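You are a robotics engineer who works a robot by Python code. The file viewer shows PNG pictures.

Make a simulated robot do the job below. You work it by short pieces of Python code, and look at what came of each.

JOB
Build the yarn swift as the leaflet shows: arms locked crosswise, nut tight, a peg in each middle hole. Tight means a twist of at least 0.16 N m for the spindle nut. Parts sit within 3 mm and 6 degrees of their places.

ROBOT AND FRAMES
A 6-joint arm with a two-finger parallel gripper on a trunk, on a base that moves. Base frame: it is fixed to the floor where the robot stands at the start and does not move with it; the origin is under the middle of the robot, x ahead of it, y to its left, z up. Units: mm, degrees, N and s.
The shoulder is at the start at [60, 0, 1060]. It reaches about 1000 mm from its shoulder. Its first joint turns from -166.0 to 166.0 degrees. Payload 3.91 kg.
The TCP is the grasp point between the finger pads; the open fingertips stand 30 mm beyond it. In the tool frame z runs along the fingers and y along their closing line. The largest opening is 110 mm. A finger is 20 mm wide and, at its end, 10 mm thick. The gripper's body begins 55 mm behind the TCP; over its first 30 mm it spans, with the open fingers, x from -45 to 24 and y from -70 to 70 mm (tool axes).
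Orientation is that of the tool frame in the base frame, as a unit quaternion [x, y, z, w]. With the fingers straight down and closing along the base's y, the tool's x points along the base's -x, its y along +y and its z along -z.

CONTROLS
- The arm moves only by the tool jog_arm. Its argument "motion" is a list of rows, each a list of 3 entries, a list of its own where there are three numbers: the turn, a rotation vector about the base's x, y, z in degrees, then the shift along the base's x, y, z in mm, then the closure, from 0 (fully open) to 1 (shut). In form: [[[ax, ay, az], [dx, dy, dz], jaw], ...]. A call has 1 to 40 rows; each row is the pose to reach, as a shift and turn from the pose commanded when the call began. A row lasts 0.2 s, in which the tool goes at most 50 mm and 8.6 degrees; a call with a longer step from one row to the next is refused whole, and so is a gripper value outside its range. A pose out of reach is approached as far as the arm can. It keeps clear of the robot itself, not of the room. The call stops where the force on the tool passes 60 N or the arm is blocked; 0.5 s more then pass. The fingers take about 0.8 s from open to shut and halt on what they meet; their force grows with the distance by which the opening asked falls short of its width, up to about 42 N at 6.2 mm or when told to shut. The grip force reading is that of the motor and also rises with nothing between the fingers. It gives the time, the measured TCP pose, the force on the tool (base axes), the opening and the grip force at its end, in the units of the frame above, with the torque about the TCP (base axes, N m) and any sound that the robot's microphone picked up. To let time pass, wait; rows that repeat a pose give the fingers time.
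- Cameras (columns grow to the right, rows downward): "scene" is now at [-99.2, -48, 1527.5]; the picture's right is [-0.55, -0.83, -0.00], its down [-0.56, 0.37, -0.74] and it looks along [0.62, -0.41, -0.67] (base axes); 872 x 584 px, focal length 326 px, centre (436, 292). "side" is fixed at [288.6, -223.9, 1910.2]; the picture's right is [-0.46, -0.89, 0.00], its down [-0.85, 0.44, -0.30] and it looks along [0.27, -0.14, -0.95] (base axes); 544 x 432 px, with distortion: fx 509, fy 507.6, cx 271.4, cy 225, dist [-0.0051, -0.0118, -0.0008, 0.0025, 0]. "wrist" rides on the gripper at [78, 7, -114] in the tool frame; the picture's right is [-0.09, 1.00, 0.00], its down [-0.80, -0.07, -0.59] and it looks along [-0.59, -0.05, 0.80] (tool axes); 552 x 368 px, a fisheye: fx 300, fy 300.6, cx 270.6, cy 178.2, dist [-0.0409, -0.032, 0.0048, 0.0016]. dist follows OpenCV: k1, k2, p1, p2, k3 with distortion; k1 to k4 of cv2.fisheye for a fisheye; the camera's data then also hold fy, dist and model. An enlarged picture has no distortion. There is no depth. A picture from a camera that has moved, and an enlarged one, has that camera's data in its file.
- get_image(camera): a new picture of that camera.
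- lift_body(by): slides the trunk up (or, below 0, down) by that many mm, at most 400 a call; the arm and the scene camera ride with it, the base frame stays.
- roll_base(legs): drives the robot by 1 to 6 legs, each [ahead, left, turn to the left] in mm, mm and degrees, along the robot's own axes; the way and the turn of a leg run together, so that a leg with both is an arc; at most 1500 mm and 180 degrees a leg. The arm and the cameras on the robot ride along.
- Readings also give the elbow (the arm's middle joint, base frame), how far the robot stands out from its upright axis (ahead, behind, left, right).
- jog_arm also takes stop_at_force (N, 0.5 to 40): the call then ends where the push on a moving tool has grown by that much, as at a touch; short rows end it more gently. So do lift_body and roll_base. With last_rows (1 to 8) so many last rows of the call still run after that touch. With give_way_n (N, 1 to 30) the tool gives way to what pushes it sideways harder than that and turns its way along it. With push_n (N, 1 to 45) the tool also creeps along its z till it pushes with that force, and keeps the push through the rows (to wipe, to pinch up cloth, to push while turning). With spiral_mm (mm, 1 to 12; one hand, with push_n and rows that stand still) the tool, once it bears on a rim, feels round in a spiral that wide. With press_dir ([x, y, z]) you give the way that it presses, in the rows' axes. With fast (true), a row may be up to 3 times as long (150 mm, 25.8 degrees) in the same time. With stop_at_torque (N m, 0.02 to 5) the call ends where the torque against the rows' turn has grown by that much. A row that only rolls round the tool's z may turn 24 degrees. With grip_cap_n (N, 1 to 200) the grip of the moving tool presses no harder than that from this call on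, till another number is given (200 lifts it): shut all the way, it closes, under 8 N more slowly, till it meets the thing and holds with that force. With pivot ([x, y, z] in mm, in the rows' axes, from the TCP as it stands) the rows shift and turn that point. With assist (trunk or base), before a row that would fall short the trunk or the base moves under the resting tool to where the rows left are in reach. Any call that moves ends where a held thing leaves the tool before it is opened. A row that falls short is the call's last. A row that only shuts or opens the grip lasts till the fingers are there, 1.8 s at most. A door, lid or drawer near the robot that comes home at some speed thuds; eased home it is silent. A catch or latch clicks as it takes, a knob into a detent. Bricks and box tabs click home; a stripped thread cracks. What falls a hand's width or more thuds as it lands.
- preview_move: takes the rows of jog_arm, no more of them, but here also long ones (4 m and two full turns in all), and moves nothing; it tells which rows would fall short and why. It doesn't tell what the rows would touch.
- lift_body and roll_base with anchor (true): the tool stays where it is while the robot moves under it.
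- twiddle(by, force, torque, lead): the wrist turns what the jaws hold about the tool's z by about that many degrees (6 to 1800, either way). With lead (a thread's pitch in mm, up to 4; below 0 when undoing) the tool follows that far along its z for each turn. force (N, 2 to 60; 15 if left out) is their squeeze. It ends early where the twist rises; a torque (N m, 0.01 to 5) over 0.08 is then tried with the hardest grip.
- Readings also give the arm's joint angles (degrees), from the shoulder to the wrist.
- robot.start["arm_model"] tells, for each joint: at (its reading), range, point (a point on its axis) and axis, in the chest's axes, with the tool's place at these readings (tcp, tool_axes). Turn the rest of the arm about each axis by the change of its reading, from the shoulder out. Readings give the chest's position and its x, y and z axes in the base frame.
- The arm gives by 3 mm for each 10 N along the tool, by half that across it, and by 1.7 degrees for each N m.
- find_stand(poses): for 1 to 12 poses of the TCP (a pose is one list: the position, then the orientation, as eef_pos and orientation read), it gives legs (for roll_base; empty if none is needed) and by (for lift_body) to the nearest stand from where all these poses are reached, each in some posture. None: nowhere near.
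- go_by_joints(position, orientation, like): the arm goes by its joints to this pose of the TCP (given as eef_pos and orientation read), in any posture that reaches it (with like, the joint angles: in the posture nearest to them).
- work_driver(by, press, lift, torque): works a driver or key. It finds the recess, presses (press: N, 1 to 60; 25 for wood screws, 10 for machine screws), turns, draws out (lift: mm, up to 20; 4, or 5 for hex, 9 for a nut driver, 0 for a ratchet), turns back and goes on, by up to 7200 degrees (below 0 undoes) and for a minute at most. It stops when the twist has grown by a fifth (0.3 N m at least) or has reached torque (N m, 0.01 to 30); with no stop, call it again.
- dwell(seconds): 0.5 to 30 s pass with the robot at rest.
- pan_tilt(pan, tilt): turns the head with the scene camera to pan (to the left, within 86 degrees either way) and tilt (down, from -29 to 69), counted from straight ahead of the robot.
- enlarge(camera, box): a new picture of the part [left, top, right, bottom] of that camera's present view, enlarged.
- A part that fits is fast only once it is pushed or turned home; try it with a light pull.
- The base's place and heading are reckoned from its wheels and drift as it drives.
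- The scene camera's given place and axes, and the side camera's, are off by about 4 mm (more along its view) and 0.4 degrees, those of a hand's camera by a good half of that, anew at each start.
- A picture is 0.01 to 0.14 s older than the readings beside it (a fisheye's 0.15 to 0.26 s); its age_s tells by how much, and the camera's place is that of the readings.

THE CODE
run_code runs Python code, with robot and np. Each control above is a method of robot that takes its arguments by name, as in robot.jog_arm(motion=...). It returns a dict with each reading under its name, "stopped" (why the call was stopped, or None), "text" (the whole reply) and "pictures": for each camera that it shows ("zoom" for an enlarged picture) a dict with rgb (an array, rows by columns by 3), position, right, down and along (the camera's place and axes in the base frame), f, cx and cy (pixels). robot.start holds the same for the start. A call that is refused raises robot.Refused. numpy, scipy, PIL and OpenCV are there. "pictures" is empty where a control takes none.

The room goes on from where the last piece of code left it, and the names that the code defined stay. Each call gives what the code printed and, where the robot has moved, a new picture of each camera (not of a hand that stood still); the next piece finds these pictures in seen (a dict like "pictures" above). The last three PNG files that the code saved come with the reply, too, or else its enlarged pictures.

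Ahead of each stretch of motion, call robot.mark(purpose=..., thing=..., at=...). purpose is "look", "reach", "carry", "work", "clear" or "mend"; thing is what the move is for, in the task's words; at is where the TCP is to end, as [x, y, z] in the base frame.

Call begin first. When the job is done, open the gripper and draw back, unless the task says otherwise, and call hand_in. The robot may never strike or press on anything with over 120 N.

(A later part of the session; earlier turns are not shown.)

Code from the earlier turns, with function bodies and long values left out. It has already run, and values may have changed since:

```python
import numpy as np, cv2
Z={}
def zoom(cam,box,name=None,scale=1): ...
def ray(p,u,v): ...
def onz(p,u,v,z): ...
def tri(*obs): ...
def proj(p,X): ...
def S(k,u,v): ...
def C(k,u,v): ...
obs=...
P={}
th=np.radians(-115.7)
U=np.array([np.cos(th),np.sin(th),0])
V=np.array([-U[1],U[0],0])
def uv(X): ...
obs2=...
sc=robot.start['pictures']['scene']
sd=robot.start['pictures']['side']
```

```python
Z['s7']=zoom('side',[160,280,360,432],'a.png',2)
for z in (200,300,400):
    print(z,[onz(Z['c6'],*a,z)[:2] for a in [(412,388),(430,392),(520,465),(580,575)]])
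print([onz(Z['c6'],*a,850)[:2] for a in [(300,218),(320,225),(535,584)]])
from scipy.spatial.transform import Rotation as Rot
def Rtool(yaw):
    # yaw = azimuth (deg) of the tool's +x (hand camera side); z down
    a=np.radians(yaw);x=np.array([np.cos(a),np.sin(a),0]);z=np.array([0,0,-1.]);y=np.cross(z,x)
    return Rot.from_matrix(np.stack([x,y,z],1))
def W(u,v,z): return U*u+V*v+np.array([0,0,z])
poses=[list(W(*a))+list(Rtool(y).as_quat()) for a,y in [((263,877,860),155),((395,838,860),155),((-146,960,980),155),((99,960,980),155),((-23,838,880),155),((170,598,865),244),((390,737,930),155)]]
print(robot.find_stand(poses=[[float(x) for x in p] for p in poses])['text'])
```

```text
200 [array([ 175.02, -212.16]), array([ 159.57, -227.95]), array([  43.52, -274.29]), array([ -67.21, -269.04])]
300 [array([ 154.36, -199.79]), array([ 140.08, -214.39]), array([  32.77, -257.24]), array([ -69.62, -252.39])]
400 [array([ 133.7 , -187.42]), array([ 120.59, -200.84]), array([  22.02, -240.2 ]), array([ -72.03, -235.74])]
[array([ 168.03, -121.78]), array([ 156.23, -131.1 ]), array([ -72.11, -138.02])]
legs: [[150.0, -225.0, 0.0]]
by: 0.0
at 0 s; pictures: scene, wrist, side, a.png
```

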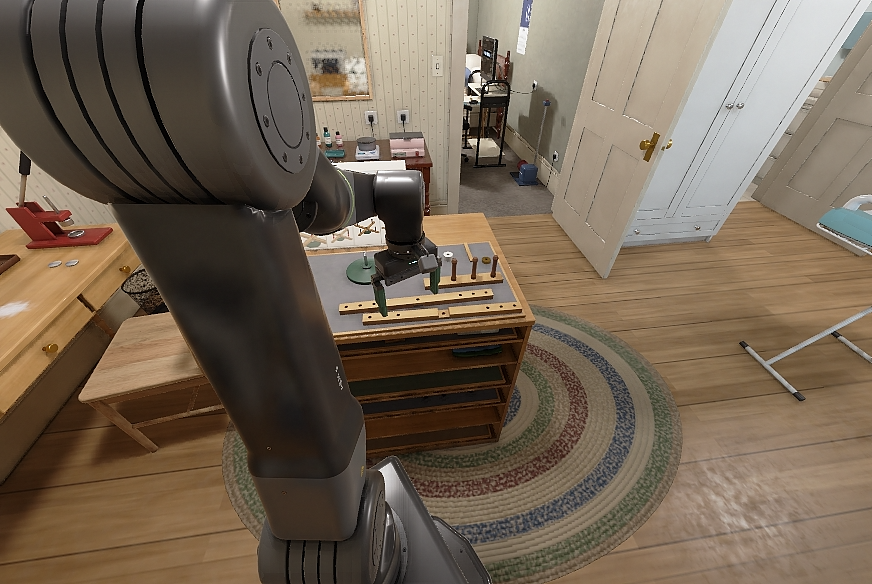

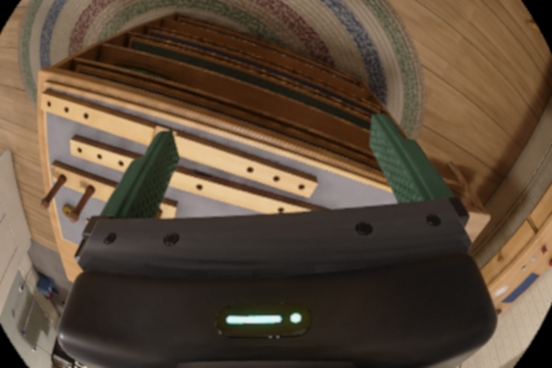

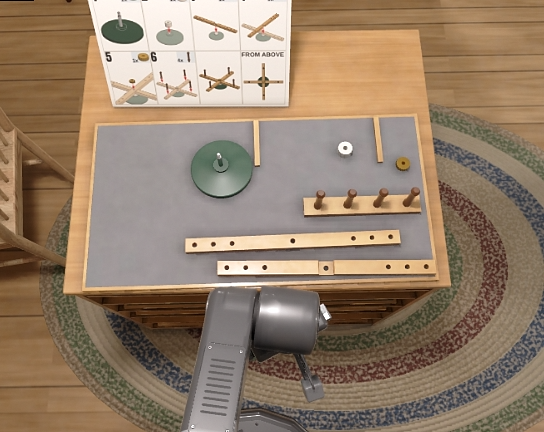

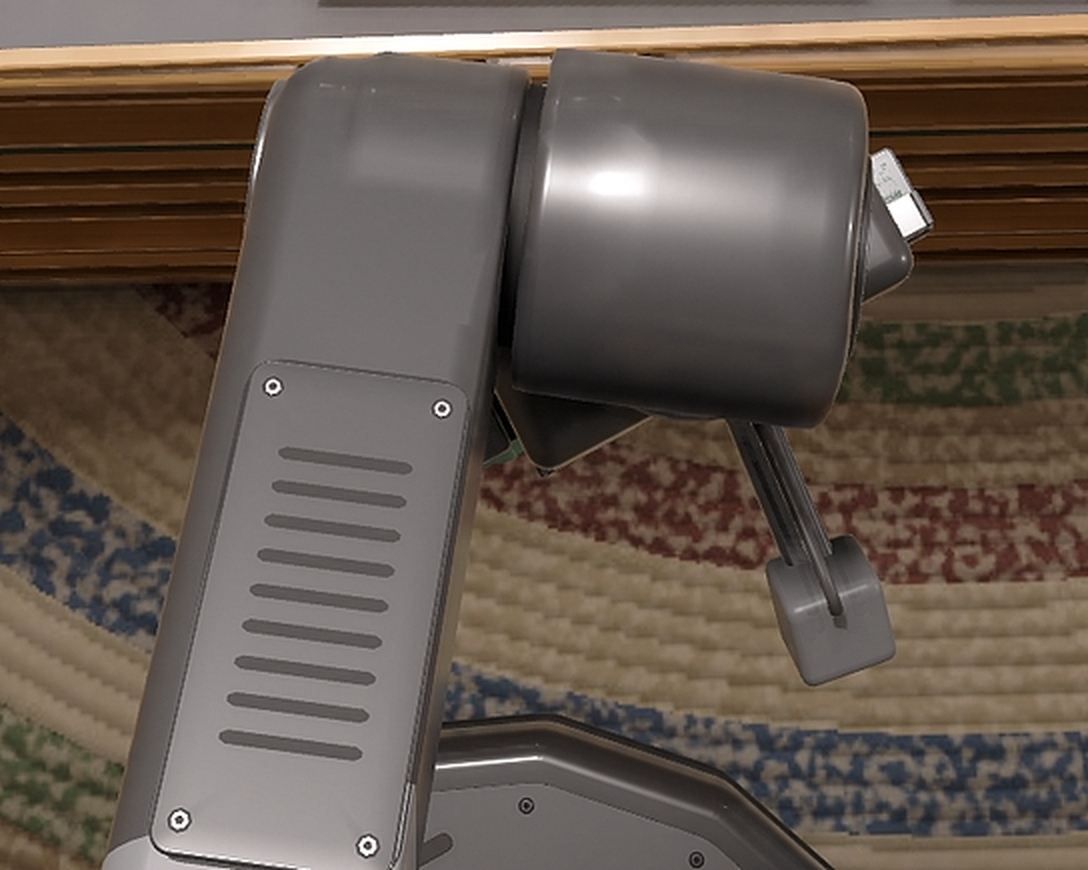

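```python
Z['w0']=zoom('wrist',[20,60,340,273])
robot.mark(purpose='reach',thing='spacer',at=[676,-617,859])
r=robot.roll_base(legs=[[120,-196,22]])
print(r['text'])
```

```text
t: 2.0
eef_pos: [573.4, -298.2, 1088.0]
orientation: [-0.191, 0.982, 0.0, -0.001]
ft_force: [-0.3, -0.4, 0.3]
wrist_torque: [0.02, 0.0, 0.0]
gripper_width: 110.2
gripper_force: 0.1
joint angles: [34.8, 17.2, 0.0, 96.8, 0.0, 66.0, -34.8]
elbow: [285.7, -166.5, 1487.4]
trunk travel left (down, up): [-475.0, 65.0]
robot x, y, heading: [155.6, -173.0, 22.1]
stands out: [434.0, 280.0, 280.0, 346.0]
chest position: [153.8, -170.3, 1060.2]
chest axes: [[0.9276, 0.3736, -0.0005], [-0.3736, 0.9276, 0.0009], [0.0007, -0.0006, 1.0]]
head pan, tilt: [-33.7, 42.0]
at 2 s; pictures: scene, wrist, side, 023_zoom.png
```

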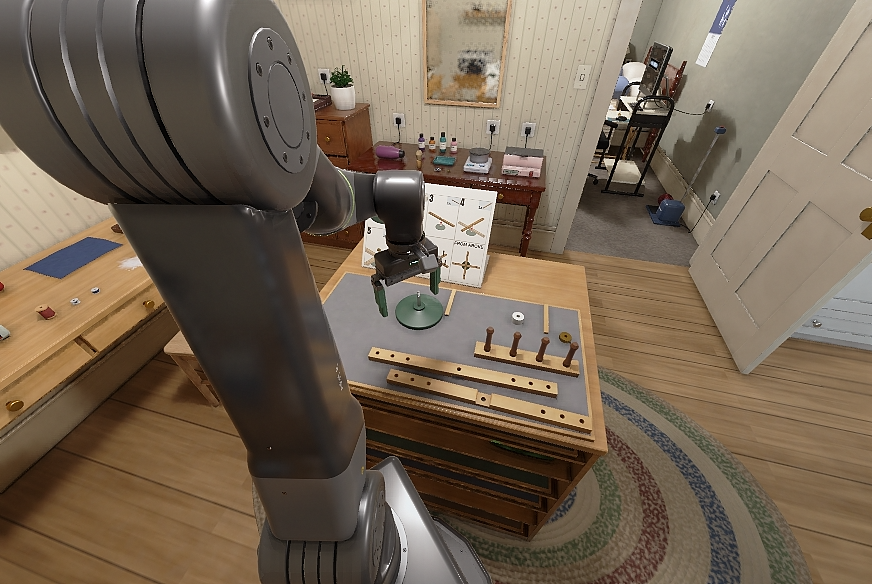

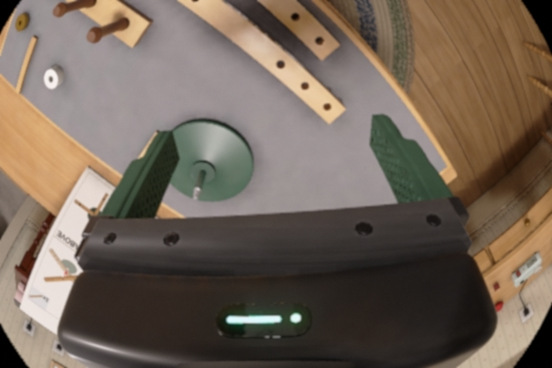

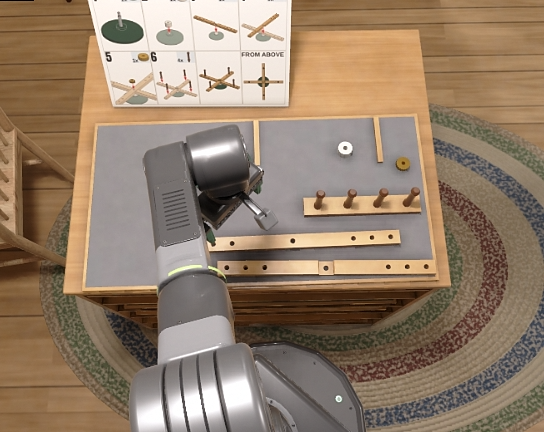

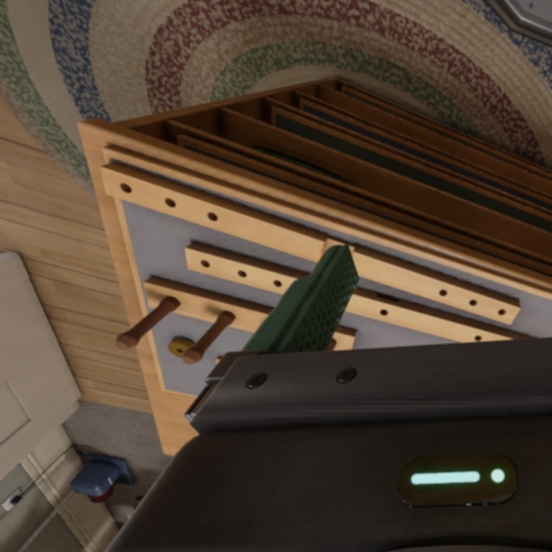

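```python
R0=r
Z['d1']=zoom('scene',[470,300,590,380],'a.png')
Z['d2']=zoom('scene',[365,275,475,349],'b.png')
Z['d3']=zoom('scene',[425,175,525,242],'c.png')
```

```text
at 2 s; pictures: a.png, b.png, c.png
```

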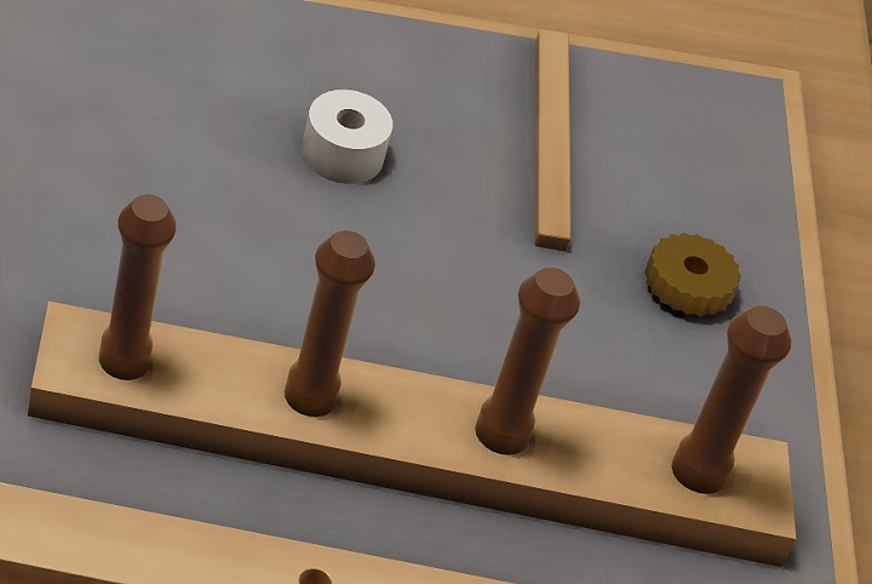

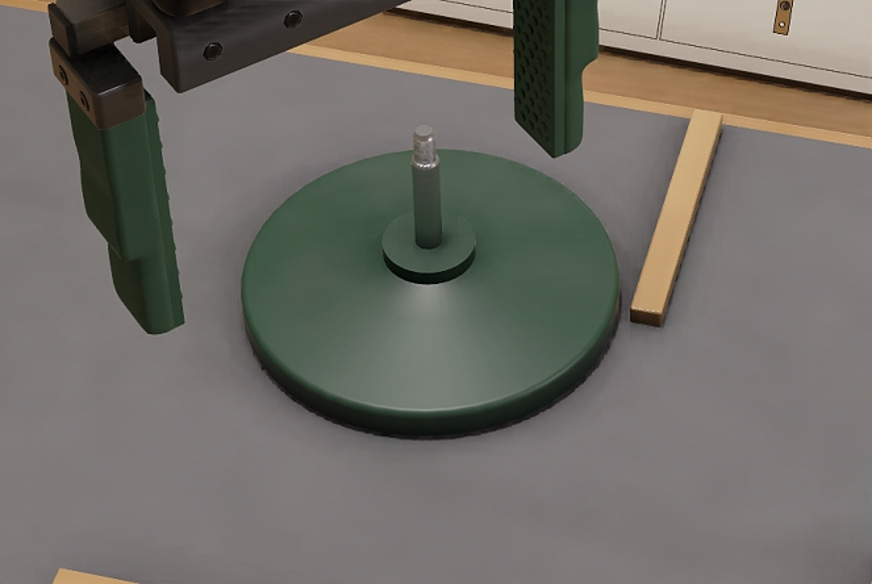

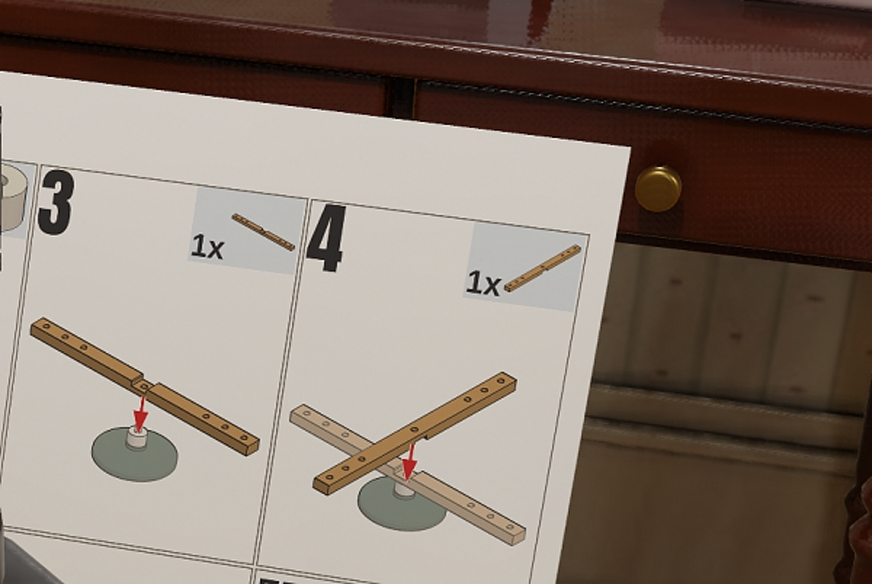

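```python
Z['d4']=zoom('scene',[360,335,480,415],'a.png')
Z['d5']=zoom('scene',[470,360,600,447],'b.png')
Z['w1']=zoom('wrist',[155,112,265,222],'c.png',1.5)
```

```text
at 2 s; pictures: a.png, b.png, c.png
```

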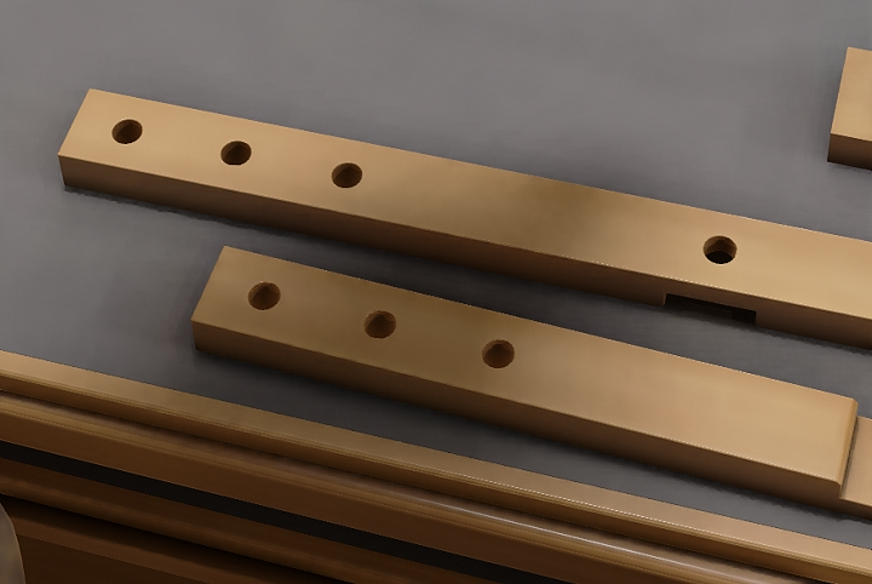

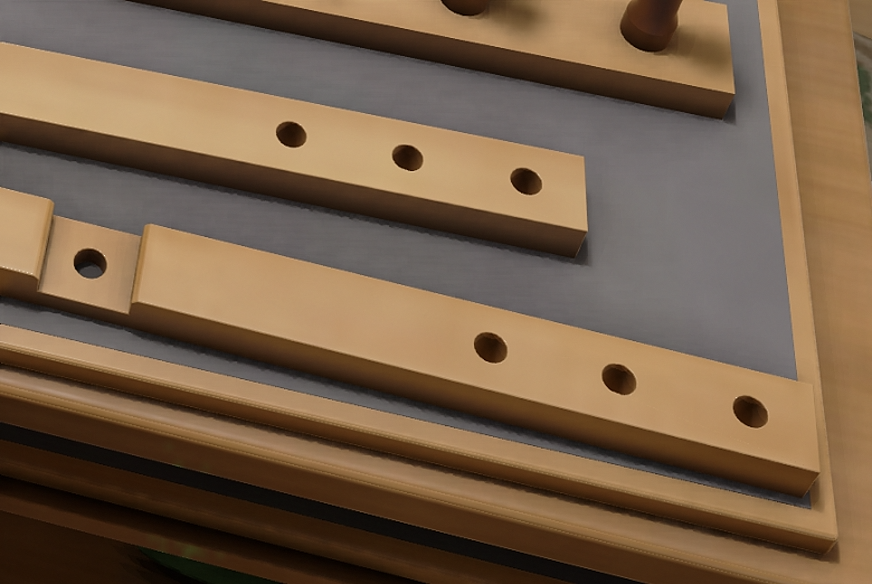

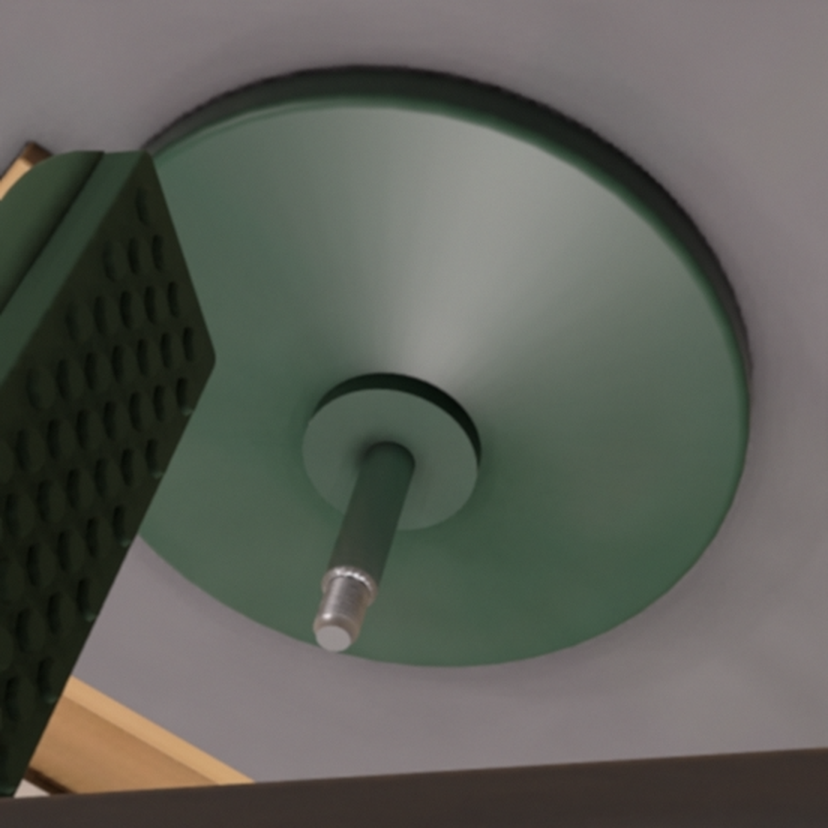

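```python
Z['w2']=zoom('wrist',[240,0,370,130],'a.png',1.5)
Z['w3']=zoom('wrist',[5,0,125,120],'b.png',1.5)
print(Z['w1']['rgb'].shape,{a:b for a,b in Z['w1'].items() if a!='rgb'})
```

```text
(552, 552, 3) {'position': array([ 497.8, -320.8, 1202. ]), 'right': array([-0.29,  0.96,  0.  ]), 'down': array([0.77, 0.23, 0.59]), 'along': array([ 0.57,  0.18, -0.8 ]), 'f': 1383.9, 'cx': 577.4, 'cy': 333.0, 'age_s': 0.193}
at 2 s; pictures: a.png, b.png
```

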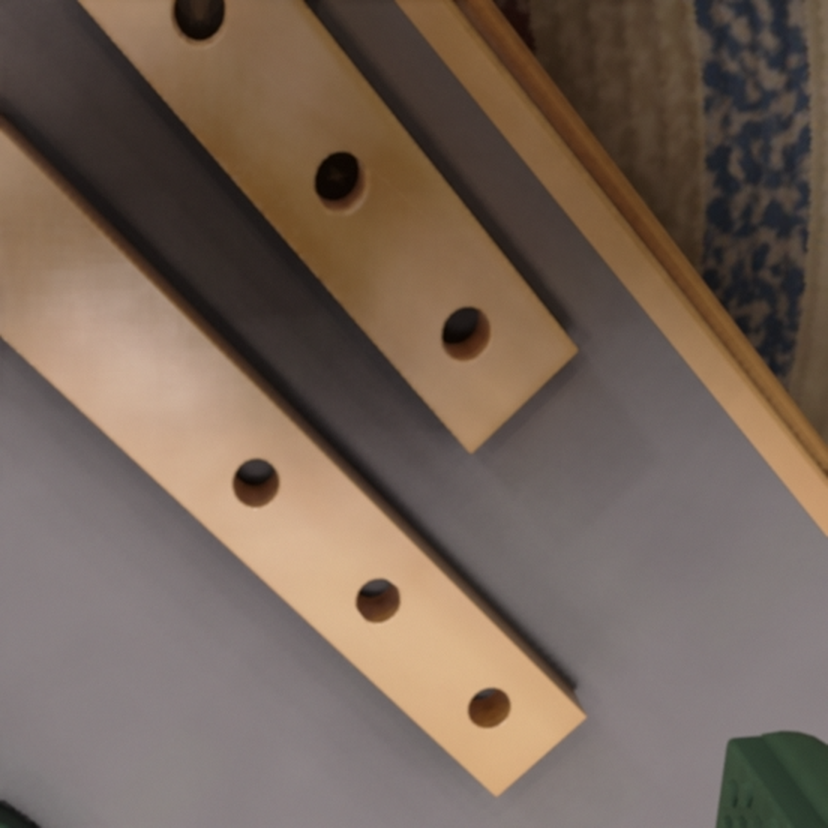

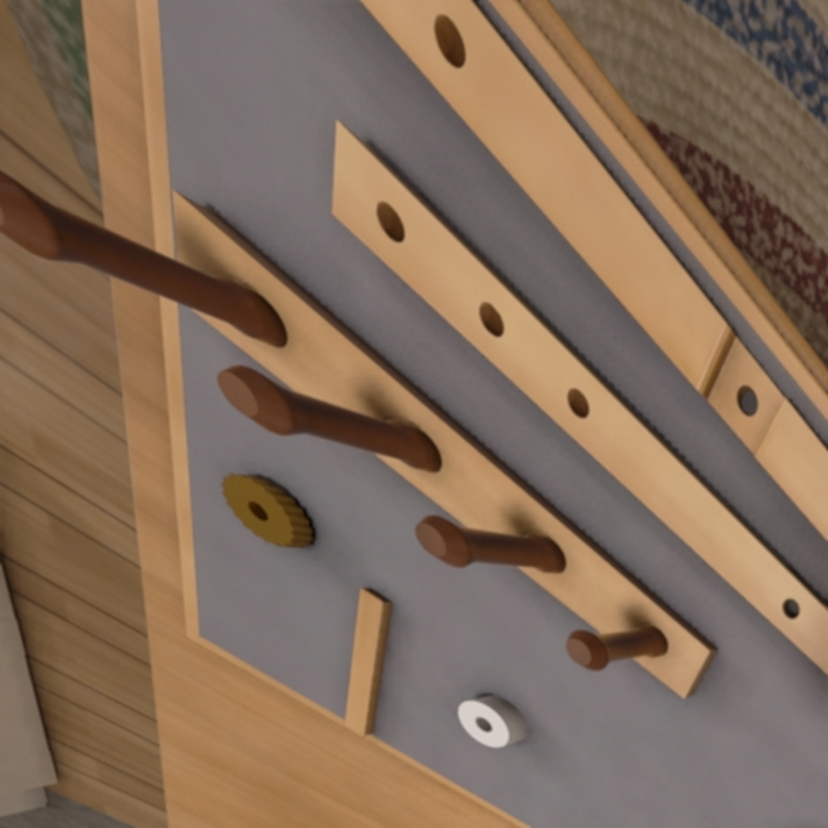

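```python
from scipy.optimize import least_squares
OB=[] # (name, picture key, u, v)
def add(k,sc,**pts):
    for n,(u,v) in pts.items(): OB.append((n,k,u/sc,v/sc))
inv={id(p):k for k,p in Z.items()}
for n,o in obs.items():
    if 'corner' in n or 'rack' in n: continue
    for p,u,v in o: OB.append((n,inv[id(p)],u,v))
add('s4',2,peg1=(462,70)); add('s3',2,A_l2=(747,678.5))
add('d1',1,spacer=(350.5,118.5),nut=(696,265),peg1=(150,208),peg2=(349,245),peg3=(554,282),peg4=(767,321))
add('d2',1,sp_top=(423,130),sp_collar=(428.5,241))
add('d4',1,B_l3=(127,131.5),B_l2=(236,153),B_l1=(347,175),B_c=(720,250),A_l3=(264,295.5),A_l2=(380,324),A_l1=(498,353.5))
add('d5',1,B_r1=(291,134),B_r2=(407.5,157.5),B_r3=(526,181),A_c=(90,263),A_r1=(490.5,347.5),A_r2=(619,379.5),A_r3=(750,411.5))
add('w1',1.5,sp_top=(334,638),sp_collar=(390,460))
add('w2',1.5,A_l2=(339,181),A_l3=(466,333),B_l1=(256,482),B_l2=(378,600),B_l3=(489,707.5))
add('w3',1.5,spacer=(484,724),nut=(259,511),peg1=(579,649),peg2=(431,537),peg3=(238,393),A_c=(749,401),B_c=(791,608),B_r1=(578,403),B_r2=(491,319),B_r3=(390,221))
add('w0',1,A_r3=(126,187.5),A_r2=(170,202.5),A_r1=(212.5,216.5),B_r3=(205.5,263.5),B_r2=(242,274),B_r1=(277,283),B_c=(384,312),A_l1=(444,293),A_l2=(472.5,302.5),A_l3=(501,312))
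def camkind(k): return {'s':'side','c':'scene','d':'scene','w':'wrist'}[k[0]]
def old(k): return k[0] in 'sc' or k=='w0'
CAL={'side':np.zeros(6),'scene':np.zeros(6),'wrist':np.zeros(6),'odo':np.zeros(3)}
def fixcam(p,kind,isold,cal=None):
    cal=cal or CAL
    M=np.stack([p['right'],p['down'],p['along']],1).astype(float)
    c=cal[kind]; pos=p['position']+M@c[:3]
    M=M@Rot.from_rotvec(np.radians(c[3:])).as_matrix()
    if isold:
        o=cal['odo'];Rz=Rot.from_rotvec([0,0,np.radians(o[2])]).as_matrix();c0=np.array([155,-173,0.])
        pos=Rz@(pos-c0)+c0+[o[0],o[1],0];M=Rz@M
    q=dict(p);q.update(position=pos,right=M[:,0],down=M[:,1],along=M[:,2]);return q
def FZ(k): return fixcam(Z[k],camkind(k),old(k))
WT={}
def bundle(verbose=True):
    global CAL
    names=sorted({o[0] for o in OB})
    names=[n for n in names if sum(o[0]==n for o in OB)>1]
    X0=[tri(*[(FZ(k),u,v) for m,k,u,v in OB if m==n])[0] for n in names]
    ob=[o for o in OB if o[0] in names]
    keys=sorted({o[1] for o in ob})
    def unpack(x): return {'side':x[:6],'scene':x[6:12],'wrist':x[12:18],'odo':x[18:21]},x[21:].reshape(-1,3)
    def errs(x):
        cal,X=unpack(x);cams={k:fixcam(Z[k],camkind(k),old(k),cal) for k in keys};e=[]
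        for n,k,u,v in ob:
            c=cams[k];Xi=X[names.index(n)]
            e.append((proj(c,Xi)-[u,v])*((Xi-c['position'])@c['along'])/c['f'])
        return np.array(e)
    w=np.array([WT.get(o[1],0.5 if o[1] in('w0','w3') else 0.25) for o in ob])
    def res(x):
        return np.concatenate([(errs(x)/w[:,None]).ravel(),x[:3]/[3,3,5],x[3:6]/0.3,x[6:9]/[3,3,5],x[9:12]/0.3,x[12:15]/[1.5,1.5,2.5],x[15:18]/0.2,x[18:21]/[4,4,0.4]])
    s=least_squares(res,np.concatenate([CAL['side'],CAL['scene'],CAL['wrist'],CAL['odo'],np.ravel(X0)]),loss='soft_l1')
    CAL,X=unpack(s.x);e=errs(s.x)
    for n,x in zip(names,X):P[n]=x
    if verbose:
        print(CAL)
        for k in keys: print(k,np.sqrt(np.mean([ (ee**2).sum() for ee,o in zip(e,ob) if o[1]==k])).round(2),end='; ')
        print()
        for n in names: print(n,P[n],uv(P[n]))
bundle()
```

```text
{'side': array([ 1.74, -0.55, -0.23, -0.25, -0.07,  0.01]), 'scene': array([0.31, 1.44, 2.2 , 0.39, 0.01, 0.  ]), 'wrist': array([ 0.37,  0.32, -0.3 , -0.19, -0.39, -0.19]), 'odo': array([-0.52,  0.33, -0.26])}
c1 0.28; c2 0.23; c3 0.18; c4 0.35; d1 0.2; d2 0.53; d4 0.16; d5 0.13; s1 0.19; s2 0.13; s3 0.11; s4 0.12; s5 0.11; w0 1.46; w1 0.37; w2 0.17; w3 0.71; 
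A_c [ 442.3  -437.4   848.64] [202.33 588.23 848.64]
A_l1 [ 502.24 -321.65  858.11] [ 72.03 592.05 858.11]
A_l2 [ 521.24 -286.09  857.51] [ 31.75 593.74 857.51]
A_l3 [ 539.69 -250.44  857.72] [ -8.38 594.9  857.72]
A_r1 [ 382.1  -553.06  857.53] [332.65 584.14 857.53]
A_r2 [ 363.53 -588.7   857.54] [372.81 582.86 857.54]
A_r3 [ 344.93 -624.02  857.66] [412.71 581.42 857.66]
B_c [ 526.16 -401.86  857.93] [133.94 648.38 857.93]
B_l1 [ 582.06 -284.    857.86] [  3.49 647.64 857.86]
B_l2 [ 599.23 -247.67  857.8 ] [-36.69 647.36 857.8 ]
B_l3 [ 616.44 -211.39  857.81] [-76.85 647.13 857.81]
B_r1 [ 470.37 -519.57  858.26] [264.19 649.15 858.26]
B_r2 [ 453.15 -555.73  858.42] [304.24 649.32 858.42]
B_r3 [ 435.93 -591.85  858.55] [344.26 649.47 858.55]
nut [ 571.09 -709.76  855.2 ] [391.89 822.39 855.2 ]
peg1 [ 571.13 -488.53  936.54] [192.53 726.49 936.54]
peg2 [ 542.24 -546.86  936.95] [257.62 725.75 936.95]
peg3 [ 513.82 -605.37  937.14] [322.66 725.51 937.14]
peg4 [ 485.48 -664.17  936.87] [387.94 725.48 936.87]
sp_collar [ 752.77 -342.26  870.76] [-18.04 826.72 870.76]
sp_top [ 752.73 -342.11  924.59] [-18.16 826.62 924.59]
spacer [ 662.33 -610.82  861.32] [263.17 861.7  861.32]
at 2 s; pictures: none, as the robot has not moved
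```

```python
from scipy.interpolate import CubicSpline
LAST=R0
print(R0['eef_pos'],R0['orientation'])
def pose(r=None):
    r=r or LAST; return np.array(r['eef_pos'],float),Rot.from_quat(r['orientation'])
def yaw_of(R):
    x=R.as_matrix()[:,0];return np.degrees(np.arctan2(x[1],x[0]))%360
def jaw(w): return float(np.clip(1-w/110.,0,1))
JAW=0.0
def rounded(pts,rad):
    pts=[np.array(p,float) for p in pts];out=[pts[0]]
    for i in range(1,len(pts)-1):
        a,b,c=pts[i-1],pts[i],pts[i+1]
        ri=rad[i-1] if hasattr(rad,'__len__') else rad
        l1=np.linalg.norm(b-a);l2=np.linalg.norm(c-b)
        r1=min(ri,l1*(0.98 if i==1 else 0.5));r2=min(ri,l2*(0.98 if i==len(pts)-2 else 0.5))
        p=b+(a-b)/l1*r1;q=b+(c-b)/l2*r2
        for t in np.linspace(0,1,16): out.append((1-t)**2*p+2*t*(1-t)*b+t*t*q)
    out.append(pts[-1]);return np.array(out)
def plan(pts,R1=None,j1=None,rad=60,step=42,rot=(0,1),jw=(0,1),nmin=2):
    p0,Rc=pose();C=rounded([p0]+list(pts),rad)
    s=np.r_[0,np.cumsum(np.linalg.norm(np.diff(C,axis=0),axis=1))];L=max(s[-1],1e-6)
    rv=np.zeros(3) if R1 is None else (R1*Rc.inv()).as_rotvec()
    j1=JAW if j1 is None else j1
    for n in range(nmin,41):
        t=np.arange(n+1)/n;a=min(0.5,2.5/n)
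        vv=np.minimum(np.minimum((t[1:]-0.5/n)/a,(1-t[1:]+0.5/n)/a),1);f=np.r_[0,np.cumsum(vv)];f/=f[-1]
        Q=np.stack([np.interp(f*L,s,C[:,i]) for i in range(3)],1)-p0
        g=np.clip((f-rot[0])/(rot[1]-rot[0]),0,1);h=np.clip((f-jw[0])/(jw[1]-jw[0]),0,1)
        A=np.degrees(g[:,None]*rv)
        if np.linalg.norm(np.diff(Q,axis=0),axis=1).max()<=step and np.linalg.norm(np.diff(A,axis=0),axis=1).max()<=8.3: break
    return [[[float(x) for x in A[i]],[float(x) for x in Q[i]],float(JAW+(j1-JAW)*h[i])] for i in range(1,n+1)]
def show(r):
    p,R=pose(r);z=R.as_matrix()[:,2]
    print('t',r['t'],'pos',p,'yaw %.2f'%yaw_of(R),'lean',np.degrees(z[:2]),'F',r['ft_force'],'T',r['wrist_torque'],'w',r['gripper_width'],'gf',r['gripper_force'],'stopped',r['stopped'])
    std=('t:','eef_pos','orientation','ft_force','wrist_torque','gripper_','elbow','trunk','robot x','stands','chest','head')
    for l in r['text'].split('\n'):
        if not l.startswith(std): print('   ',l)
def run(rows,**kw):
    global LAST,JAW
    r=robot.jog_arm(motion=rows,**kw);LAST=r;JAW=rows[-1][2];show(r);return r
def mark(purpose,thing,at): robot.mark(purpose=purpose,thing=thing,at=[float(x) for x in at])
sp=P['spacer']
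rows=plan([[sp[0],sp[1],1010],[sp[0],sp[1],925]],Rtool(200),jaw(60),rad=120)
print(len(rows),robot.preview_move(motion=rows)['text'])
mark('reach','spacer',[sp[0],sp[1],875])
run(rows)
Z['w4']=zoom('wrist',[190,50,350,210],'a.png',1.5)
Z['d6']=zoom('scene',[460,260,580,340],'b.png')
```

```text
[573.4, -298.2, 1088.0] [-0.191, 0.982, 0.0, -0.001]
12 every row is in reach
t 5.6 pos [ 662.4 -608.5  926.1] yaw 199.92 lean [-0.13  0.09] F [-0.7, 0.6, -0.4] T [-0.03, -0.03, 0.0] w 60.6 gf 0.1 stopped None
    joint angles: [61.6, 57.8, 0.0, 57.5, 0.0, 64.8, -59.4]
    joints allow a turn about the tool's z of: [230.0, -110.0]
at 6 s; pictures: scene, wrist, side, a.png, b.png
```

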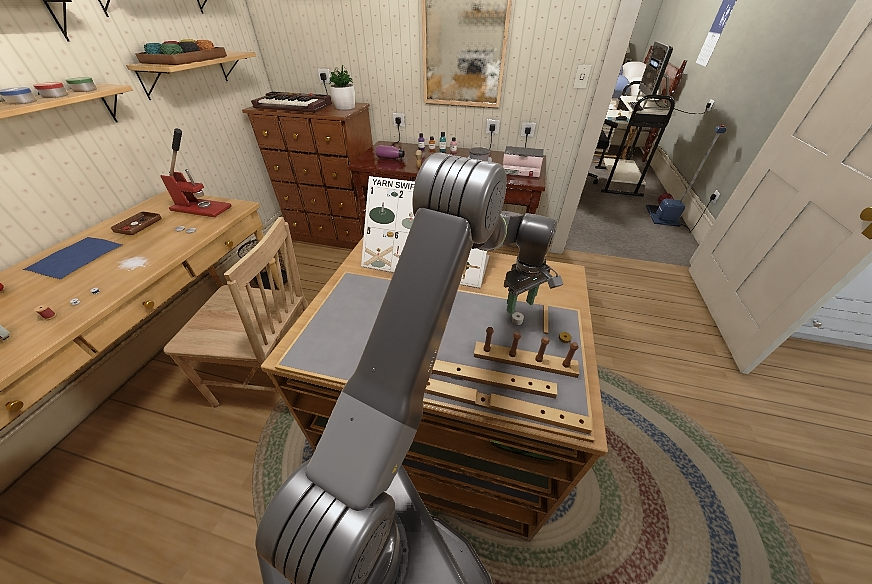

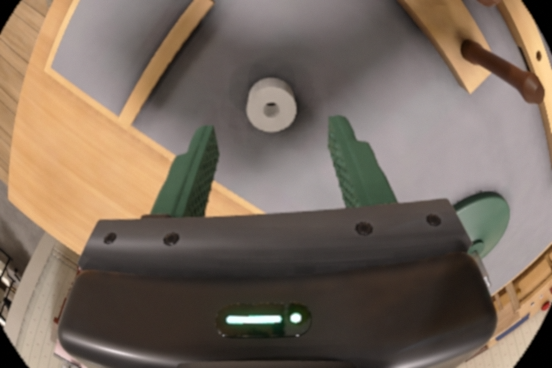

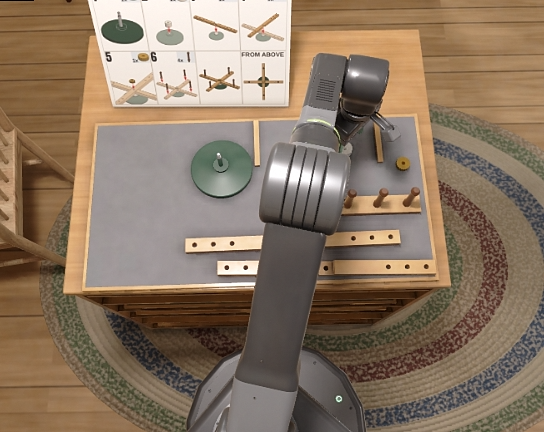

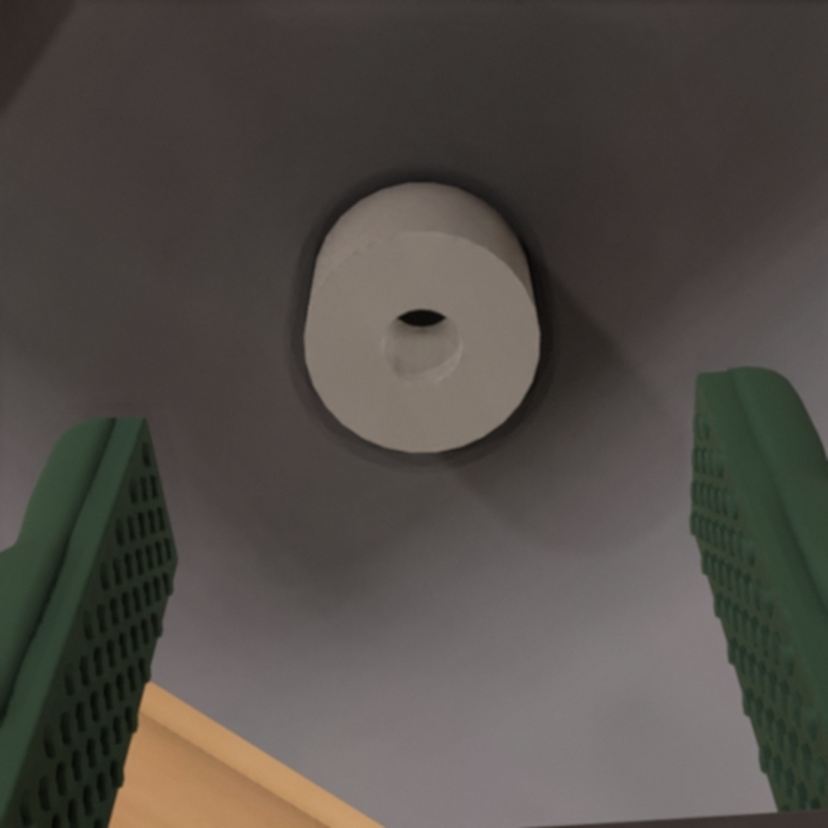

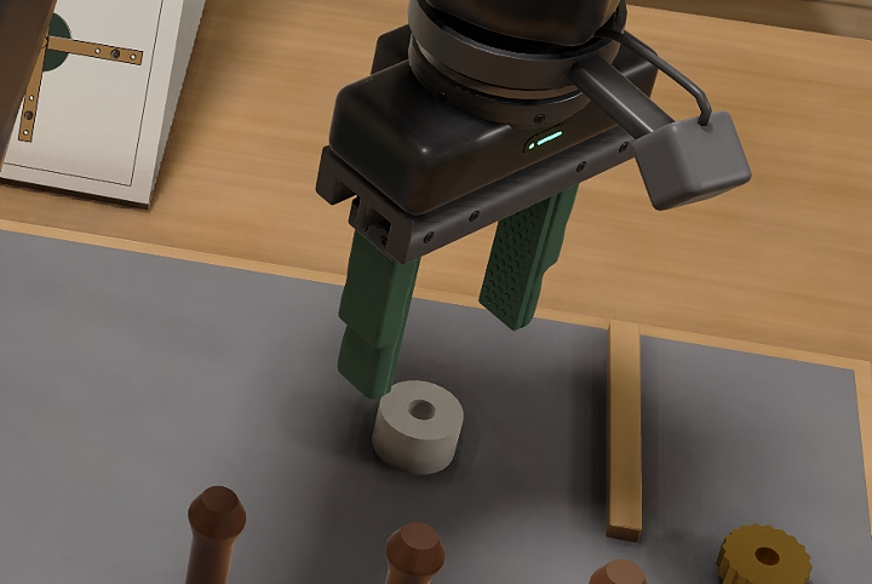

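```python
RD={'w4':LAST,'d6':LAST,'w1':R0,'d2':R0}
Z['w5']=zoom('wrist',[420,10,552,142],'a.png',1.5)
Z['w6']=zoom('wrist',[430,170,530,270],'b.png',1.5)
def tool2w(r,x):
    p,R=pose(r);return p+R.apply(x)
def w2tool(r,X):
    p,R=pose(r);return R.inv().apply(np.array(X)-p)
for k,sc in (('w4',1.5),('d6',1),('w1',1.5),('d2',1)):
    r=RD[k];w=r['gripper_width']
    print(k,[ (proj(FZ(k),tool2w(r,[x,y*w/2,30]))*sc).round(1) for y in(-1,1) for x in (10,-10)])
print(proj(FZ('w4'),P['spacer'])*1.5,proj(FZ('d6'),P['spacer']),proj(FZ('d6'),P['peg1']),proj(FZ('d6'),P['nut']))
print(w2tool(LAST,Z['w4']['position']),w2tool(R0,Z['w1']['position']),w2tool(robot.start,Z['w0']['position']))
print(Z['d6']['position'],Z['d1']['position'],Z['d6']['along'],Z['d1']['along'],LAST['chest position'],LAST['chest axes'])
```

```text
w4 [array([149. , 407.8]), array([183. , 557.9]), array([691. , 363.4]), array([686.8, 520. ])]
d6 [array([509.1, 332.4]), array([472.4, 301.8]), array([388.7, 392. ]), array([352.7, 359.8])]
w1 [array([143.7, 146.3]), array([215.3, 363.4]), array([1595.5,   29.7]), array([1565.5,  263.5])]
d2 [array([548.7, 159.2]), array([508.5, 118.8]), array([185. , 322.3]), array([148.8, 275.9])]
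[408.14 337.94] [422.  409.1] [219.53 499.32] [767.83 555.49]
[  77.6     7.05 -113.06] [  78.78    7.43 -113.84] [  76.47    8.3  -114.05]
[  80.2 -253.3 1527.4] [  79.3 -251.4 1527.5] [ 0.73 -0.15 -0.67] [ 0.73 -0.15 -0.67] [154.9, -170.3, 1059.9] [[0.9276, 0.3735, -0.0005], [-0.3735, 0.9276, 0.0021], [0.0013, -0.0018, 1.0]]
at 6 s; pictures: a.png, b.png
```

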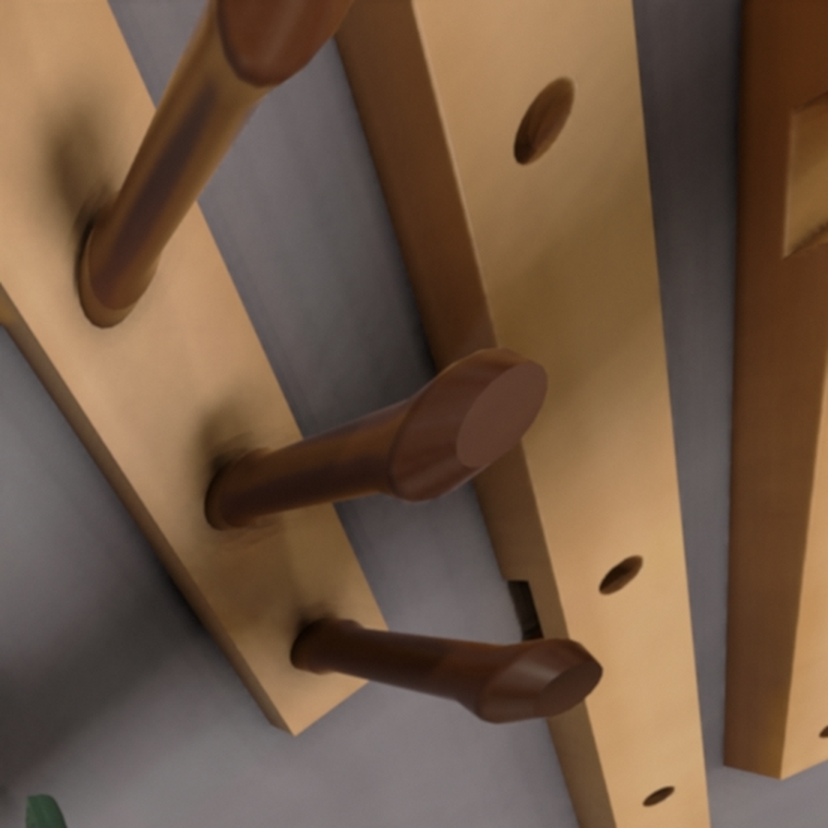

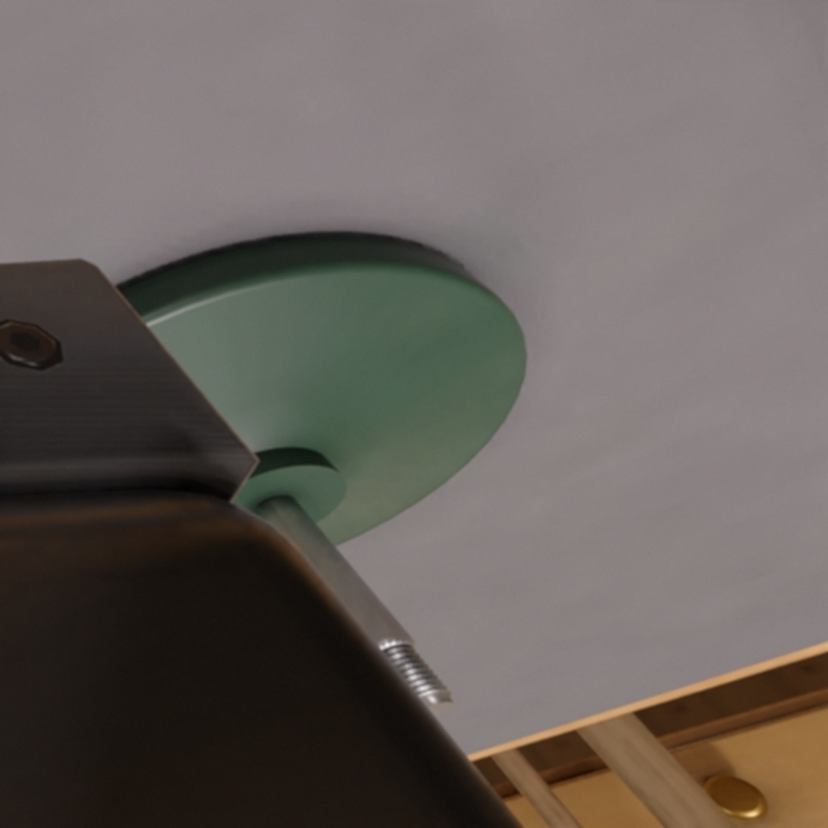

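```python
add('w4',1.5,spacer=(422.5,346.5))
add('w5',1.5,peg1=(572,686),peg2=(500,416),B_r1=(546,121),B_c=(622,575))
add('w6',1.5,sp_collar=(284,508))
OB.pop()
add('d6',1,spacer=(422,409),peg1=(218.5,499.5),peg2=(419.5,536),nut=(768,555.5))
WT['w5']=0.6;WT['w4']=0.15
bundle()
for k in ('w0','w1','w4'):
    r={'w0':robot.start,'w1':R0,'w4':RD['w4']}[k]
    M=np.stack([Z[k]['right'],Z[k]['down'],Z[k]['along']],1)
    print(np.round(pose(r)[1].as_matrix().T@M,4).tolist())
```

```text
{'side': array([ 1.88,  0.53,  3.14, -0.26, -0.18, -0.14]), 'scene': array([ 1.33,  0.37,  4.86,  0.34, -0.19, -0.04]), 'wrist': array([ 0.61,  0.65, -0.6 , -0.24, -0.14, -0.27]), 'odo': array([-0.  , -0.58, -0.25])}
c1 0.25; c2 0.22; c3 0.19; c4 0.37; d1 0.23; d2 0.51; d4 0.16; d5 0.14; d6 0.12; s1 0.18; s2 0.11; s3 0.1; s4 0.3; s5 0.11; w0 1.52; w1 0.37; w2 0.17; w3 0.61; w4 0.03; w5 0.5; 
A_c [ 443.07 -435.65  850.58] [200.41 588.17 850.58]
A_l1 [ 502.33 -320.32  860.24] [ 70.8  591.55 860.24]
A_l2 [ 521.04 -284.9   859.86] [ 30.77 593.05 859.86]
A_l3 [ 539.29 -249.38  860.05] [ -9.16 594.09 860.05]
A_r1 [ 383.61 -550.97  859.1 ] [330.11 584.6  859.1 ]
A_r2 [ 365.26 -586.5   859.  ] [370.08 583.47 859.  ]
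A_r3 [ 346.87 -621.72  859.02] [409.8  582.17 859.02]
B_c [ 526.44 -400.06  859.84] [132.19 647.85 859.84]
B_l1 [ 581.57 -282.63  860.09] [  2.47 646.6  860.09]
B_l2 [ 598.52 -246.43  860.12] [-37.5  646.18 860.12]
B_l3 [ 615.51 -210.28  860.22] [-77.45 645.82 860.22]
B_r1 [ 471.34 -517.34  859.91] [261.76 649.06 859.91]
B_r2 [ 454.29 -553.39  860.01] [301.64 649.34 860.01]
B_r3 [ 437.29 -589.4   860.04] [341.46 649.63 860.04]
nut [ 572.26 -706.44  856.28] [388.39 822.   856.28]
peg1 [ 570.78 -485.8   938.74] [190.22 724.99 938.74]
peg2 [ 542.85 -544.42  938.21] [255.15 725.25 938.21]
peg3 [ 514.8  -602.7   938.26] [319.83 725.24 938.26]
peg4 [ 486.79 -661.3   937.86] [384.78 725.42 937.86]
sp_collar [ 751.6  -340.05  872.81] [-19.53 824.71 872.81]
sp_top [ 751.51 -339.99  926.38] [-19.54 824.61 926.38]
spacer [ 662.69 -607.66  862.62] [260.16 860.66 862.62]
[[-0.0882, -0.8013, -0.5917], [0.9961, -0.0714, -0.0519], [-0.0006, -0.594, 0.8044]]
[[-0.0882, -0.7997, -0.5938], [0.9961, -0.072, -0.0506], [-0.0023, -0.596, 0.803]]
[[-0.0908, -0.7997, -0.5934], [0.9959, -0.0727, -0.0545], [0.0005, -0.596, 0.803]]
at 6 s; pictures: none, as the robot has not moved
```

```python
TN=np.array([77.8,7.3,-113.8]);MN=np.array([[-0.0891,-0.8002,-0.593],[0.996,-0.072,-0.0523],[-0.0008,-0.5953,0.8035]])
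MN=Rot.from_matrix(MN).as_matrix()
def campose(p):
    M=np.stack([p['right'],p['down'],p['along']],1);R=Rot.from_matrix(M@MN.T)
    return p['position']-R.apply(TN),R
def pose(r=None):
    r=r or LAST
    p=r.get('pictures',{}).get('wrist') if r is not LAST else robot.get_image(camera='wrist')['pictures']['wrist']
    if p is None: return np.array(r['eef_pos'],float),Rot.from_quat(r['orientation'])
    return campose(p)
print(pose()[0],yaw_of(pose()[1]),list(LAST['pictures'].keys()))
sp=P['spacer']
rows=plan([[sp[0],sp[1],877]],Rtool(200),jaw(48),step=20)
rows.append([rows[-1][0],rows[-1][1],1.0])
mark('reach','spacer',[sp[0],sp[1],877])
r=run(rows);print(pose()[0])
Z['w7']=zoom('wrist',[200,70,340,210],'a.png',1.5);RD['w7']=LAST
if 27<r['gripper_width']<36:
    t=P['sp_top']
    mark('carry','spacer',[t[0],t[1],907])
    rows=plan([[sp[0],sp[1],1008],[t[0],t[1],1008]],Rtool(200),1.0,rad=110)
    r=run(rows);print(pose()[0])
    Z['w8']=zoom('wrist',[200,70,340,210],'b.png',1.5);RD['w8']=LAST
    Z['d8']=zoom('scene',[370,240,490,320],'c.png')
```

```text
[ 662.83 -608.92  925.42] 199.82155970751626 []
t 7.9 pos [ 658.03 -608.72  876.71] yaw 200.18 lean [0.35 0.15] F [0.6, -0.1, -0.5] T [0.06, 0.01, 0.0] w 29.5 gf 42.3 stopped None
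    joint angles: [61.9, 61.4, 0.0, 59.2, 0.4, 59.1, -60.3]
    joints allow a turn about the tool's z of: [230.0, -110.0]
[ 658.03 -608.72  876.71]
t 10.9 pos [ 755.05 -338.67 1007.23] yaw 200.09 lean [-0.31 -0.17] F [-0.2, 0.2, -0.1] T [-0.02, -0.02, -0.02] w 29.5 gf 42.2 stopped None
    joint angles: [34.8, 44.2, 0.0, 69.4, -0.2, 66.6, -32.8]
    joints allow a turn about the tool's z of: [200.0, -140.0]
[ 755.05 -338.67 1007.23]
at 11 s; pictures: scene, wrist, side, a.png, b.png, c.png
```

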